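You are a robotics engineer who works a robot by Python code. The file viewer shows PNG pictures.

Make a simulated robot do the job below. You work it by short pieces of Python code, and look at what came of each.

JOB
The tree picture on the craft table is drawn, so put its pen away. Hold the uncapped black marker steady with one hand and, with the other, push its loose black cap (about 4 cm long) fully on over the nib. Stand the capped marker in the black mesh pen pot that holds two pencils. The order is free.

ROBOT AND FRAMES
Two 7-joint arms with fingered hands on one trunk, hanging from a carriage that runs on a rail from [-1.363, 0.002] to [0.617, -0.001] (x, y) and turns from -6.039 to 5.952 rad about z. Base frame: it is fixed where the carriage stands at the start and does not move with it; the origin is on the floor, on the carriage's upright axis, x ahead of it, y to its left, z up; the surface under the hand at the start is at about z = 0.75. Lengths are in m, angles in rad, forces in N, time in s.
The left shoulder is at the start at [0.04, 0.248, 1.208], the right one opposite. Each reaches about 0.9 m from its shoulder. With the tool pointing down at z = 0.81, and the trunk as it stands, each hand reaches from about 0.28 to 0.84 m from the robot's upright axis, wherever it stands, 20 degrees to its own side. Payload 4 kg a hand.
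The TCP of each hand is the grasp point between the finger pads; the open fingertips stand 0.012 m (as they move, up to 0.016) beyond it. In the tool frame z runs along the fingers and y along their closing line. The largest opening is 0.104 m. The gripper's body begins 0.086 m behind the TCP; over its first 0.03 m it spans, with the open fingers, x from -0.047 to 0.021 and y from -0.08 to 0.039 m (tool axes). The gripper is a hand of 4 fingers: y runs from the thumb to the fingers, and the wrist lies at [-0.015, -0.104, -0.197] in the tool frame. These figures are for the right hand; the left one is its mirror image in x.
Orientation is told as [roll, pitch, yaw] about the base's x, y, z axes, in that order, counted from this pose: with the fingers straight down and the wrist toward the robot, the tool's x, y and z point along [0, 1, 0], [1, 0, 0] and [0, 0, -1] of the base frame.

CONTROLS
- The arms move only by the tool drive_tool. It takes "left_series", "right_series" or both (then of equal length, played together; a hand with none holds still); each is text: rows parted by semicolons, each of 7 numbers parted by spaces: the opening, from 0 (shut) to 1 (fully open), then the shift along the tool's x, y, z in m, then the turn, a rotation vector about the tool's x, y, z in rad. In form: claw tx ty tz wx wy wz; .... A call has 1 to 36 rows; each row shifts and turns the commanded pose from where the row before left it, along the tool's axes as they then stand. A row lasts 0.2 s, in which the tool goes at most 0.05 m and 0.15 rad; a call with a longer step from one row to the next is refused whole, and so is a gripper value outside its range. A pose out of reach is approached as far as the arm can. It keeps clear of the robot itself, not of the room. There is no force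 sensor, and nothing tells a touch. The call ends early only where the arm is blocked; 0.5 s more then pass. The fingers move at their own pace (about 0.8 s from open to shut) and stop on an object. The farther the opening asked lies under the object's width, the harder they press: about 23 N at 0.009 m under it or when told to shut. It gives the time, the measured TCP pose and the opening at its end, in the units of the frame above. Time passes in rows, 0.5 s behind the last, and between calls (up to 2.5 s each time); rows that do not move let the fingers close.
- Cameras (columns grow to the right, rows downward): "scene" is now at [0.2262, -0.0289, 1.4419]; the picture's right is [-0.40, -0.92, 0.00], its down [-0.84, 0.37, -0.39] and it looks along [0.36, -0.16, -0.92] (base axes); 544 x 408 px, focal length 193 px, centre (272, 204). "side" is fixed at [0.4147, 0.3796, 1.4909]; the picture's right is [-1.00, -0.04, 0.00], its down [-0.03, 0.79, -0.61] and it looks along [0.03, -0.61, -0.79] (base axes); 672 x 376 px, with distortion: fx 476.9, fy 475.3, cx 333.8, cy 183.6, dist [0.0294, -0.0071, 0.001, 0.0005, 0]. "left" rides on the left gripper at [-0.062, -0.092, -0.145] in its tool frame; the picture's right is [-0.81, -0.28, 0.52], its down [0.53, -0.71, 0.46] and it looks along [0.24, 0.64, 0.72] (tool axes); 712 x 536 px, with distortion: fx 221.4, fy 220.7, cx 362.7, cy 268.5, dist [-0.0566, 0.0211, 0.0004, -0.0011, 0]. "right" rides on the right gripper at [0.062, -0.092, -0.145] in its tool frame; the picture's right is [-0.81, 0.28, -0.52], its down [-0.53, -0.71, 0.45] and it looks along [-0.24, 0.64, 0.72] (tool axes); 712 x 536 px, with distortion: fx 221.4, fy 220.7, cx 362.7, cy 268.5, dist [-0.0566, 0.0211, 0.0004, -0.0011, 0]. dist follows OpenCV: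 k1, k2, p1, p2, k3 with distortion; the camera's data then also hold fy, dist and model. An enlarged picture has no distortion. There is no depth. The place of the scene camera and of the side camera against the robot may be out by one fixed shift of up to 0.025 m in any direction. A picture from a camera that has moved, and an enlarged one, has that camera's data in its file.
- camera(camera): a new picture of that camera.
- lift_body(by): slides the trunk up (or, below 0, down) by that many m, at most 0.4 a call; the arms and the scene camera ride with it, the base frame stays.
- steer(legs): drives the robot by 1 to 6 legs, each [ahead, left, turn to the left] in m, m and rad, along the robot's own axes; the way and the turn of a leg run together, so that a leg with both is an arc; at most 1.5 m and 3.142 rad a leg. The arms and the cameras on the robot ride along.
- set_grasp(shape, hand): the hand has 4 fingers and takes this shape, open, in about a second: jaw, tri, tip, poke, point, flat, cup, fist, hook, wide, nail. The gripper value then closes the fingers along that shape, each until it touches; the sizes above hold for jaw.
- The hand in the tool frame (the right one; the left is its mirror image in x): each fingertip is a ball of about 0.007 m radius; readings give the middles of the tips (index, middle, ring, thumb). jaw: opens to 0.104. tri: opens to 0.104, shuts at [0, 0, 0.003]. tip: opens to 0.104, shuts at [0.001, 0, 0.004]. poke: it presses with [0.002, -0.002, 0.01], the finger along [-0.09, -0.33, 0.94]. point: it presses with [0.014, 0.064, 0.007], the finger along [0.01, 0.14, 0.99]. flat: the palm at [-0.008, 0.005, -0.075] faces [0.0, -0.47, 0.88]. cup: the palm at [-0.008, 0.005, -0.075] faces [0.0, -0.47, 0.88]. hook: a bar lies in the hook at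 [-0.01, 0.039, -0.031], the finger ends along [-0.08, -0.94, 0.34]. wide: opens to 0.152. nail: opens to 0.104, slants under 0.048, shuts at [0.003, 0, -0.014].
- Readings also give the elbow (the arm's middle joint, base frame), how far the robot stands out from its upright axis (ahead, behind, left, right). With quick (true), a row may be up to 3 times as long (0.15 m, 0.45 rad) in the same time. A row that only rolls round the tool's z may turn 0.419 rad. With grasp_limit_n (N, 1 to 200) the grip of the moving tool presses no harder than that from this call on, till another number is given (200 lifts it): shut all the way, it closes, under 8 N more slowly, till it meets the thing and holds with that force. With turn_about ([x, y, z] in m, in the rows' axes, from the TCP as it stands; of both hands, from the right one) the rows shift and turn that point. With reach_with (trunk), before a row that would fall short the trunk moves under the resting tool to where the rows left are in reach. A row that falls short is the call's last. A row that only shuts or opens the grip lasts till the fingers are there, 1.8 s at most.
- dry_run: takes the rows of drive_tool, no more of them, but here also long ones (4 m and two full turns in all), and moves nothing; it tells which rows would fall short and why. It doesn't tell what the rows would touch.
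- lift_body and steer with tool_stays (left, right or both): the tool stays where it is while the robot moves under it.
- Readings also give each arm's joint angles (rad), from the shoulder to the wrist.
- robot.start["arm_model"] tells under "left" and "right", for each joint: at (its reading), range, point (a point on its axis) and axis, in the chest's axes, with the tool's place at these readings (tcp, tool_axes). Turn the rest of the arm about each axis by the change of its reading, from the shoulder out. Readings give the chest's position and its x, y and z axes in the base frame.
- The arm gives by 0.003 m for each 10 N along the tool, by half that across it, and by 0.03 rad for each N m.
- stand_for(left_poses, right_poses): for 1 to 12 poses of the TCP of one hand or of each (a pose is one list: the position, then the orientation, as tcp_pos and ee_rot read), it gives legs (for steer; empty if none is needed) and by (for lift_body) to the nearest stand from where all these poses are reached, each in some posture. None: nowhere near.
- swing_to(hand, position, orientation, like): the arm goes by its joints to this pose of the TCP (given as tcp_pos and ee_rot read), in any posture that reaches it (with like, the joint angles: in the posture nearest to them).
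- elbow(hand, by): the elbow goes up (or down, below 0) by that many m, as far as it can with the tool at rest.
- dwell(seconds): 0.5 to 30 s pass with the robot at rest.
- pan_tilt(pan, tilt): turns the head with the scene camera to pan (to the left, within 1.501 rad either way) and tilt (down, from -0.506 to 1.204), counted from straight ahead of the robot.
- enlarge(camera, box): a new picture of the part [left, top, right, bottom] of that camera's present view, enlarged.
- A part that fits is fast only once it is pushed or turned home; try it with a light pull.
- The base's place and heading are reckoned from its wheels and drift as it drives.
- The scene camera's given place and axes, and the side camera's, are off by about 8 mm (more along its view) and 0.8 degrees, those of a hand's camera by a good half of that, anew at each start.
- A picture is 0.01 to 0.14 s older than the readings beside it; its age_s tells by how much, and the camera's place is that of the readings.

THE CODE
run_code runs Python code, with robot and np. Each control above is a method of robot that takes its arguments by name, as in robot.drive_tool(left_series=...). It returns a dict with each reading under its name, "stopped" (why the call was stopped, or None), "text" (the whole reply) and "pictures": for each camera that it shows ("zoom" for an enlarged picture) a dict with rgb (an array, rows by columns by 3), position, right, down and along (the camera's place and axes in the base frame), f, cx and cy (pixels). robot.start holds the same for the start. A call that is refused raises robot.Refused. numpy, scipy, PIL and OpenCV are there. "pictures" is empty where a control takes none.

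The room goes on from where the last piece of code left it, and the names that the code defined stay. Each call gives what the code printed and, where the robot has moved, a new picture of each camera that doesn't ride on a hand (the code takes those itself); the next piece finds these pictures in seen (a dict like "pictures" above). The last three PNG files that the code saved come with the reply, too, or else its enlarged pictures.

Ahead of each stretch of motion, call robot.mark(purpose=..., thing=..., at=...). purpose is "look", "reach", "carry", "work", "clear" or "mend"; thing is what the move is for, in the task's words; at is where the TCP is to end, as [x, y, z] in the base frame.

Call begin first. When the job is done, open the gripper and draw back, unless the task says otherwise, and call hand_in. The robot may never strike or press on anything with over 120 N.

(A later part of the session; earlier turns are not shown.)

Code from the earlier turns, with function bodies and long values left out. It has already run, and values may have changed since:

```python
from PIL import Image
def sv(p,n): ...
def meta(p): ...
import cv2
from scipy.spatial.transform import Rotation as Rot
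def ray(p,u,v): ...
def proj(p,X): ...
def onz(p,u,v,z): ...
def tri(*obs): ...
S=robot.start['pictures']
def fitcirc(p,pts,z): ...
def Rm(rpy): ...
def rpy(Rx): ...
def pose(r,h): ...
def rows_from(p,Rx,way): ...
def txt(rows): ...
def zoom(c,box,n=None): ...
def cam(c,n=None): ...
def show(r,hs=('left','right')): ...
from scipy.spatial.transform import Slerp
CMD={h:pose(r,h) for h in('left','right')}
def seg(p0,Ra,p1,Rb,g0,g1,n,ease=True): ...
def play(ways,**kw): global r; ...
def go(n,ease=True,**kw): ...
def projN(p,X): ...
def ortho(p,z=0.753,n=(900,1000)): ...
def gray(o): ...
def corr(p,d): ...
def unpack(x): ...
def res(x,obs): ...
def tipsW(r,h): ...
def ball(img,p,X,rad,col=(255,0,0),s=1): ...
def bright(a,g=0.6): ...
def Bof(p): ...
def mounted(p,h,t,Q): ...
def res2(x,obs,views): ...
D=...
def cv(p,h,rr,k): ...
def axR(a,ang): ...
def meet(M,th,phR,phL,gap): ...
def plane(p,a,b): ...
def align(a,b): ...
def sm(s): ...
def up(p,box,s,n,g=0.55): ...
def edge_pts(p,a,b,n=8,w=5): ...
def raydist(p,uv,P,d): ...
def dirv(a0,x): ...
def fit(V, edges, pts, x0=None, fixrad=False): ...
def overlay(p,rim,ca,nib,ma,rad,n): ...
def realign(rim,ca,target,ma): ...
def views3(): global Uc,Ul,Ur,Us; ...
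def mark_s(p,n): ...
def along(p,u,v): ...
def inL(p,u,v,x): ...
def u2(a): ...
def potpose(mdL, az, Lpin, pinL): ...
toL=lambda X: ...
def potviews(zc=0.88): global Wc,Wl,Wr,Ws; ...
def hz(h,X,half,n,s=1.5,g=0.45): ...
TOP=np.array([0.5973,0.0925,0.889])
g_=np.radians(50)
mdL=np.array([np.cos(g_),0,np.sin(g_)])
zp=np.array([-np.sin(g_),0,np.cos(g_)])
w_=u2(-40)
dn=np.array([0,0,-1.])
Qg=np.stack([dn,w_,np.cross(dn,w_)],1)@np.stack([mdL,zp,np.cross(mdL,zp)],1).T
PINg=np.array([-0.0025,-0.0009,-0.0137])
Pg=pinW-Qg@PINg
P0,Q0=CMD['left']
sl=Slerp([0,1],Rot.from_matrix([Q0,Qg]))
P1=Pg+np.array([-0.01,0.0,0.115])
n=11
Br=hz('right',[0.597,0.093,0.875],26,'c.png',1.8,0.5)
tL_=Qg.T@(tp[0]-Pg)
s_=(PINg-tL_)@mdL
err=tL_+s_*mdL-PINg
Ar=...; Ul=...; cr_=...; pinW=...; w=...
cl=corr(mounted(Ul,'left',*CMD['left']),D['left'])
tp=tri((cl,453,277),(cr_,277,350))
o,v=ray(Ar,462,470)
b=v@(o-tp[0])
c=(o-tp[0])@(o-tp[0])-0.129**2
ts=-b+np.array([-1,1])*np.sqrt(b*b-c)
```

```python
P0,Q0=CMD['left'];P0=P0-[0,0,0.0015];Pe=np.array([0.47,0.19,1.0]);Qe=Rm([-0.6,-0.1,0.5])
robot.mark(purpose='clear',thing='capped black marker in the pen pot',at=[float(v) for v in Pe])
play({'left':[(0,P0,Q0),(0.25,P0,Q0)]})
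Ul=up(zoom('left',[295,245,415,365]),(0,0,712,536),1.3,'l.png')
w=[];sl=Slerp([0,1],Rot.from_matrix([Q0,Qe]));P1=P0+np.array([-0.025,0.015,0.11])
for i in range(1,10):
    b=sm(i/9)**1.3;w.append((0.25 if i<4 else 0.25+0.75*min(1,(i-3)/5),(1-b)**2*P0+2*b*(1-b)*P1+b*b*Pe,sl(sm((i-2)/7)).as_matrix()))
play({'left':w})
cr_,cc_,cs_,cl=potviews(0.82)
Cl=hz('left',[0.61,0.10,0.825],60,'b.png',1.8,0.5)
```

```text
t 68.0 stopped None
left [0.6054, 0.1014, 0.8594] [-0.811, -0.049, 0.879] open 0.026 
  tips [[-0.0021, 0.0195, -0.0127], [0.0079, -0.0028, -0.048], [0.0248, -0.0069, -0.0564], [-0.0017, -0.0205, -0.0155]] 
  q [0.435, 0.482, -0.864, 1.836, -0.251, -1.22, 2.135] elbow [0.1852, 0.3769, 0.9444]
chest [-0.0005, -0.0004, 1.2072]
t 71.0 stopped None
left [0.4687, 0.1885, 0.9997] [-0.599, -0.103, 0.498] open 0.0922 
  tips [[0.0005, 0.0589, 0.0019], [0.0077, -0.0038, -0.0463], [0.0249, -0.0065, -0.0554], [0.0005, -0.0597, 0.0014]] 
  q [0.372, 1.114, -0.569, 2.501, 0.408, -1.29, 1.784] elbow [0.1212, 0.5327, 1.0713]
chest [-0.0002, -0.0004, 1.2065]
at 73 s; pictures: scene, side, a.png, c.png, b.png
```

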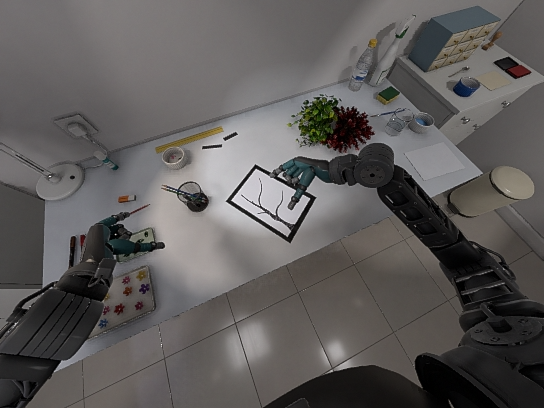

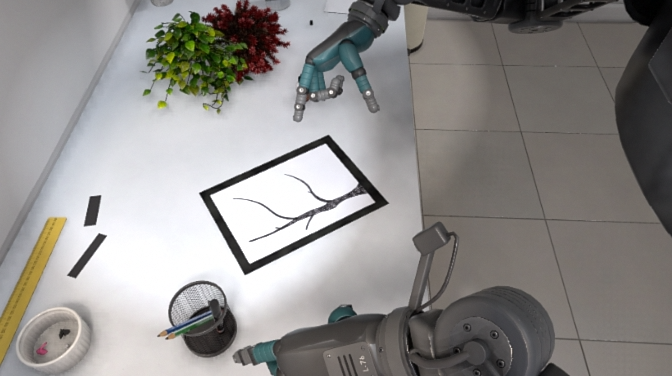

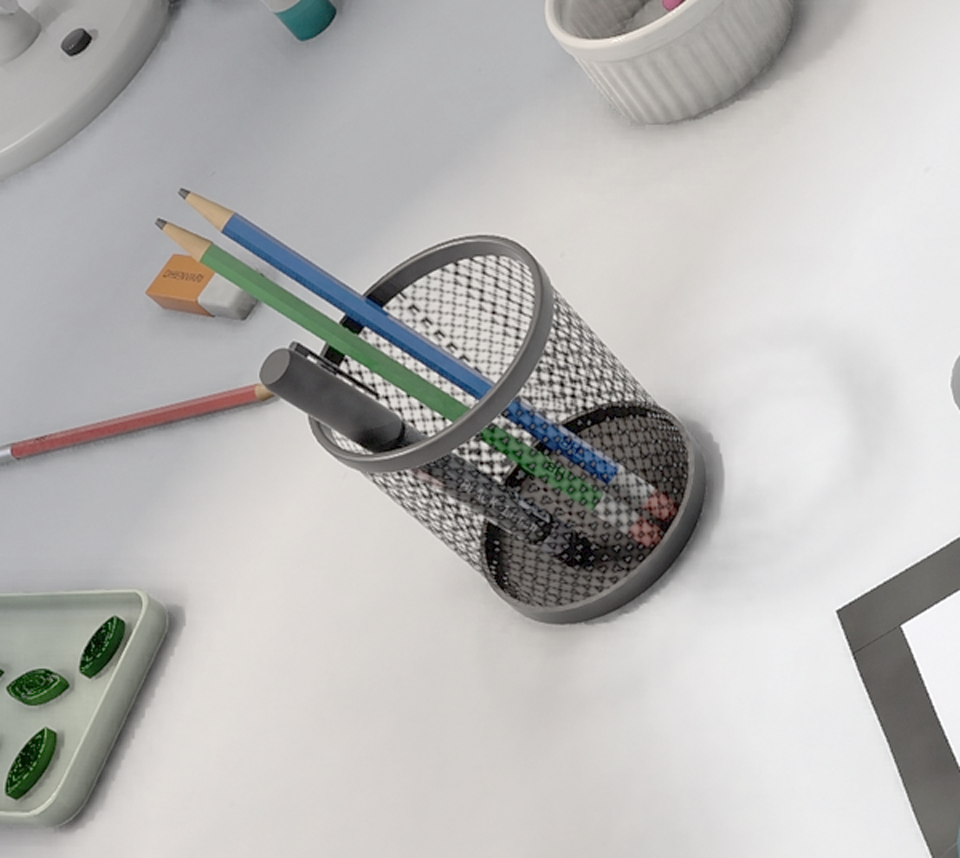

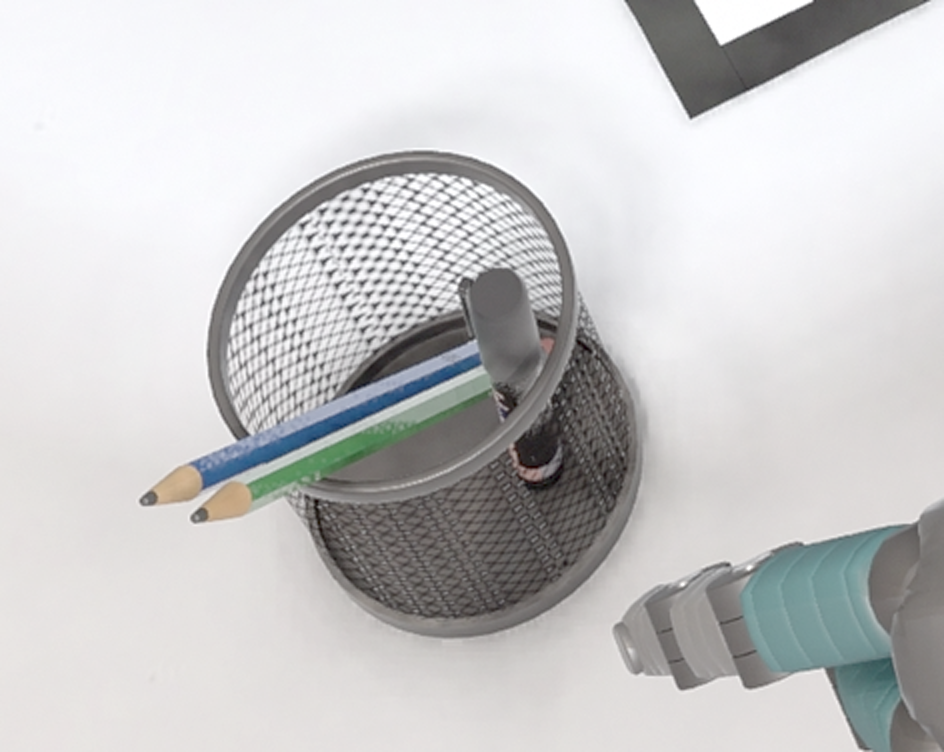

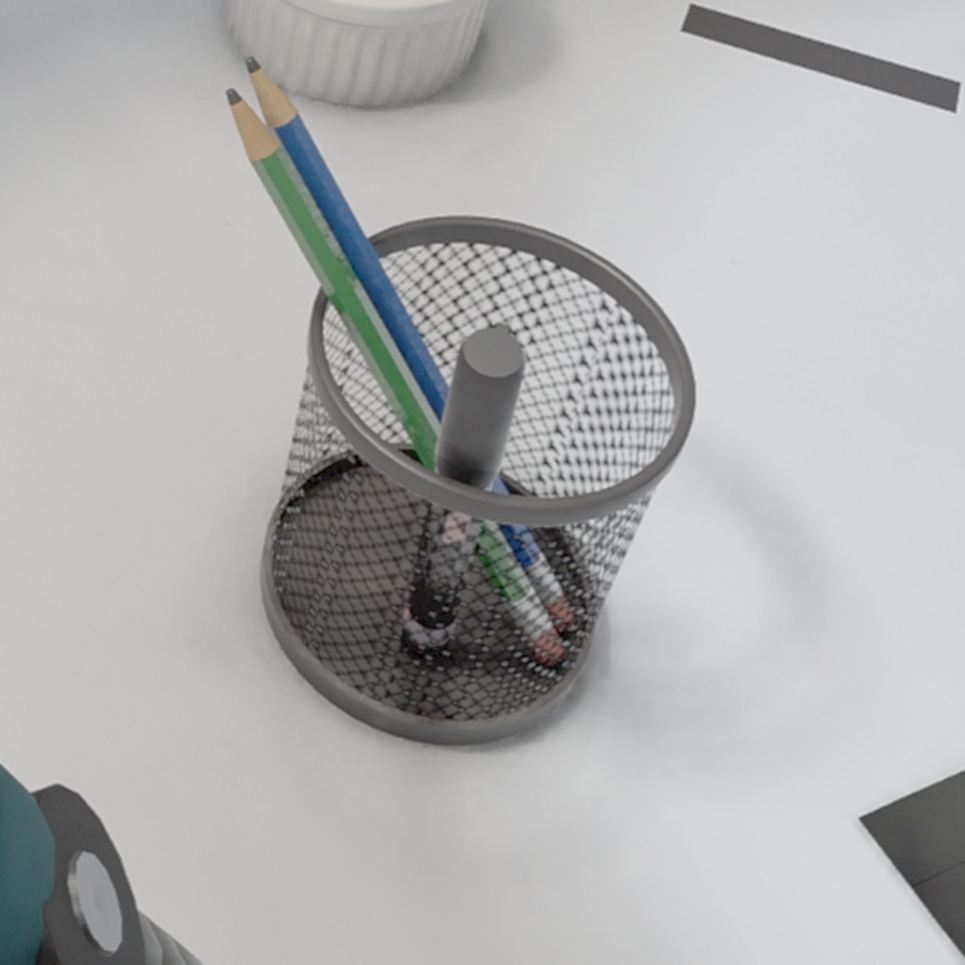

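```python
tp=tri((cr_,276,369),(cs_,497,290),(Cl,494,352));tl=tri((cr_,576,552),(cs_,540,472),(Cl,426,645));v=tp[0]-tl[0]
print(tp,tl,'len',np.linalg.norm(v),'lean',np.degrees(np.arccos(v[2]/np.linalg.norm(v))))
old=Wr['rgb'].copy()
cr_,cc_,cs_,cl=potviews(0.82)
print('change',np.abs(cv2.GaussianBlur(old,(0,0),2).astype(float)-cv2.GaussianBlur(Wr['rgb'],(0,0),2))[330:590,250:620].max())
Br=hz('right',[0.597,0.103,0.85],20,'b.png',1.8,0.5)
a=cv2.resize(S['scene']['rgb'],None,fx=1.6,fy=1.6);b=cv2.resize(cam('scene')['rgb'],None,fx=1.6,fy=1.6)
Image.fromarray(np.hstack([a,b])).save('c.png')
```

```text
(array([0.5938, 0.1077, 0.8832]), array([0.0012, 0.0006, 0.0013])) (array([0.6103, 0.0989, 0.7558]), array([0.0001, 0.0007, 0.0007])) len 0.12877159815445693 lean 8.33022321374452
change 57.0
at 78 s; pictures: a.png, b.png, c.png
```

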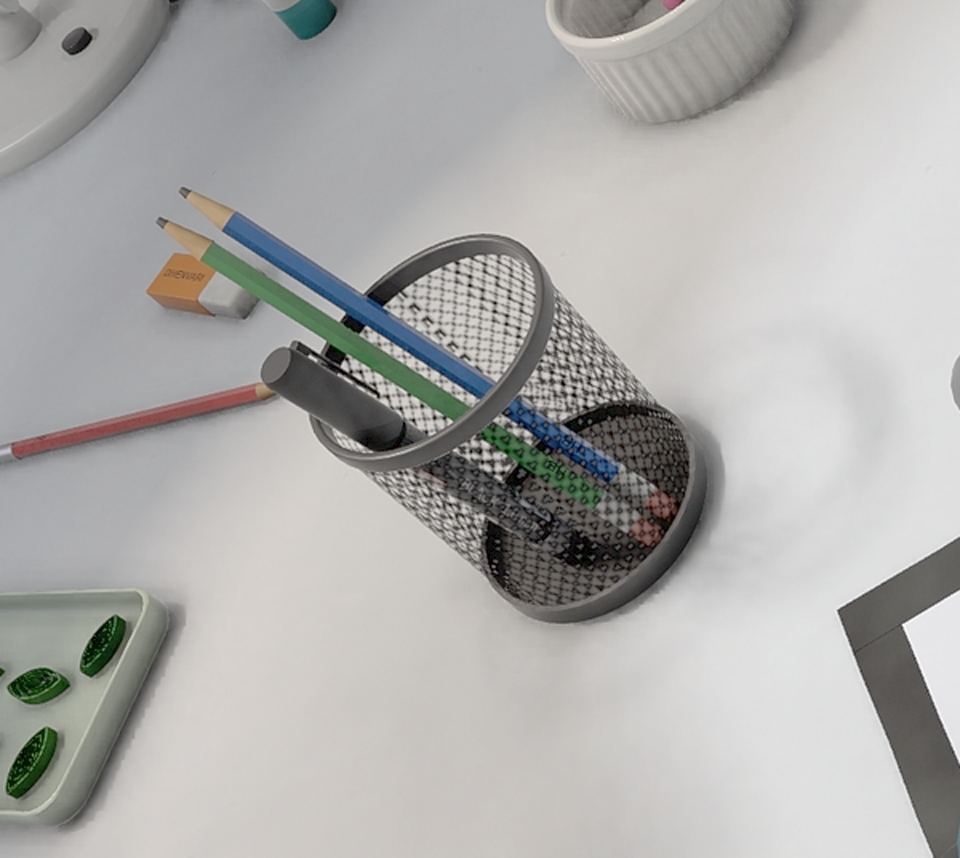

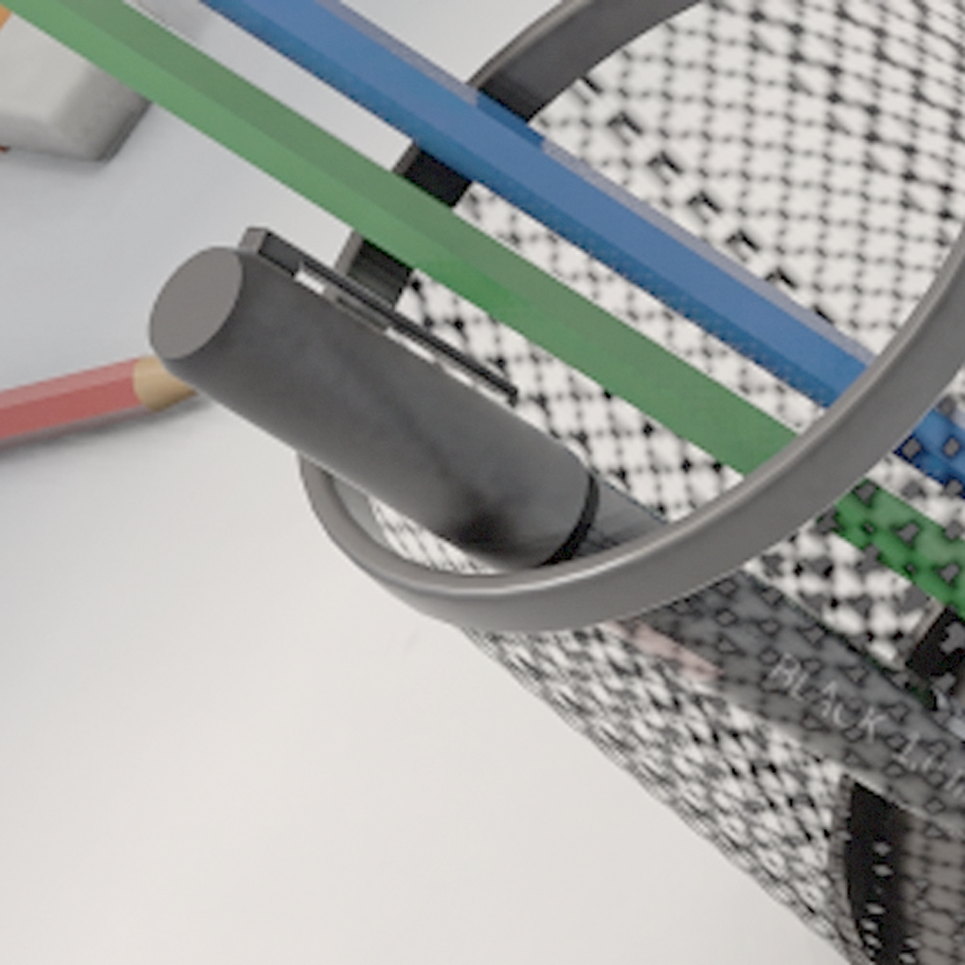

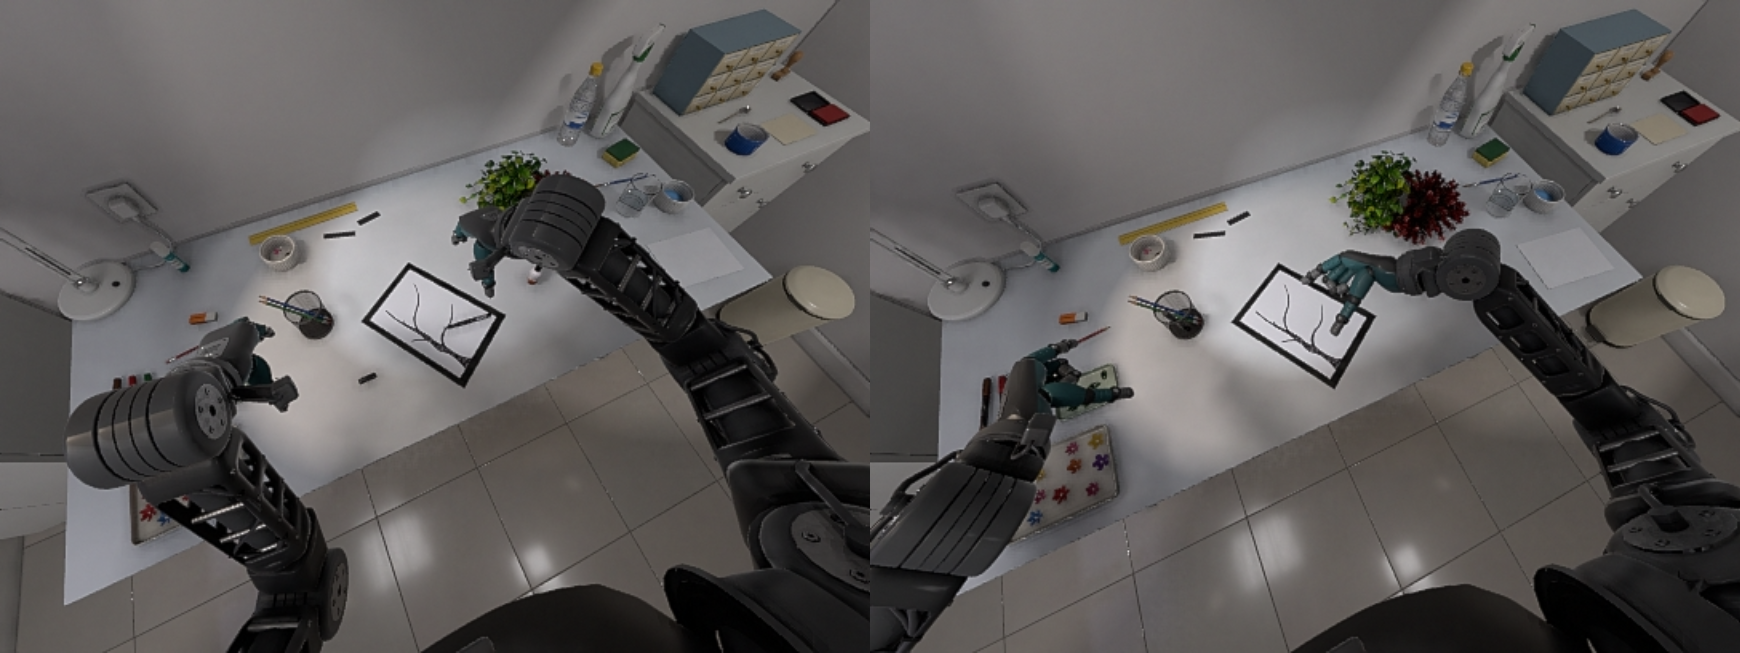

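Request:
hand_in()

```text
Handed in.
```

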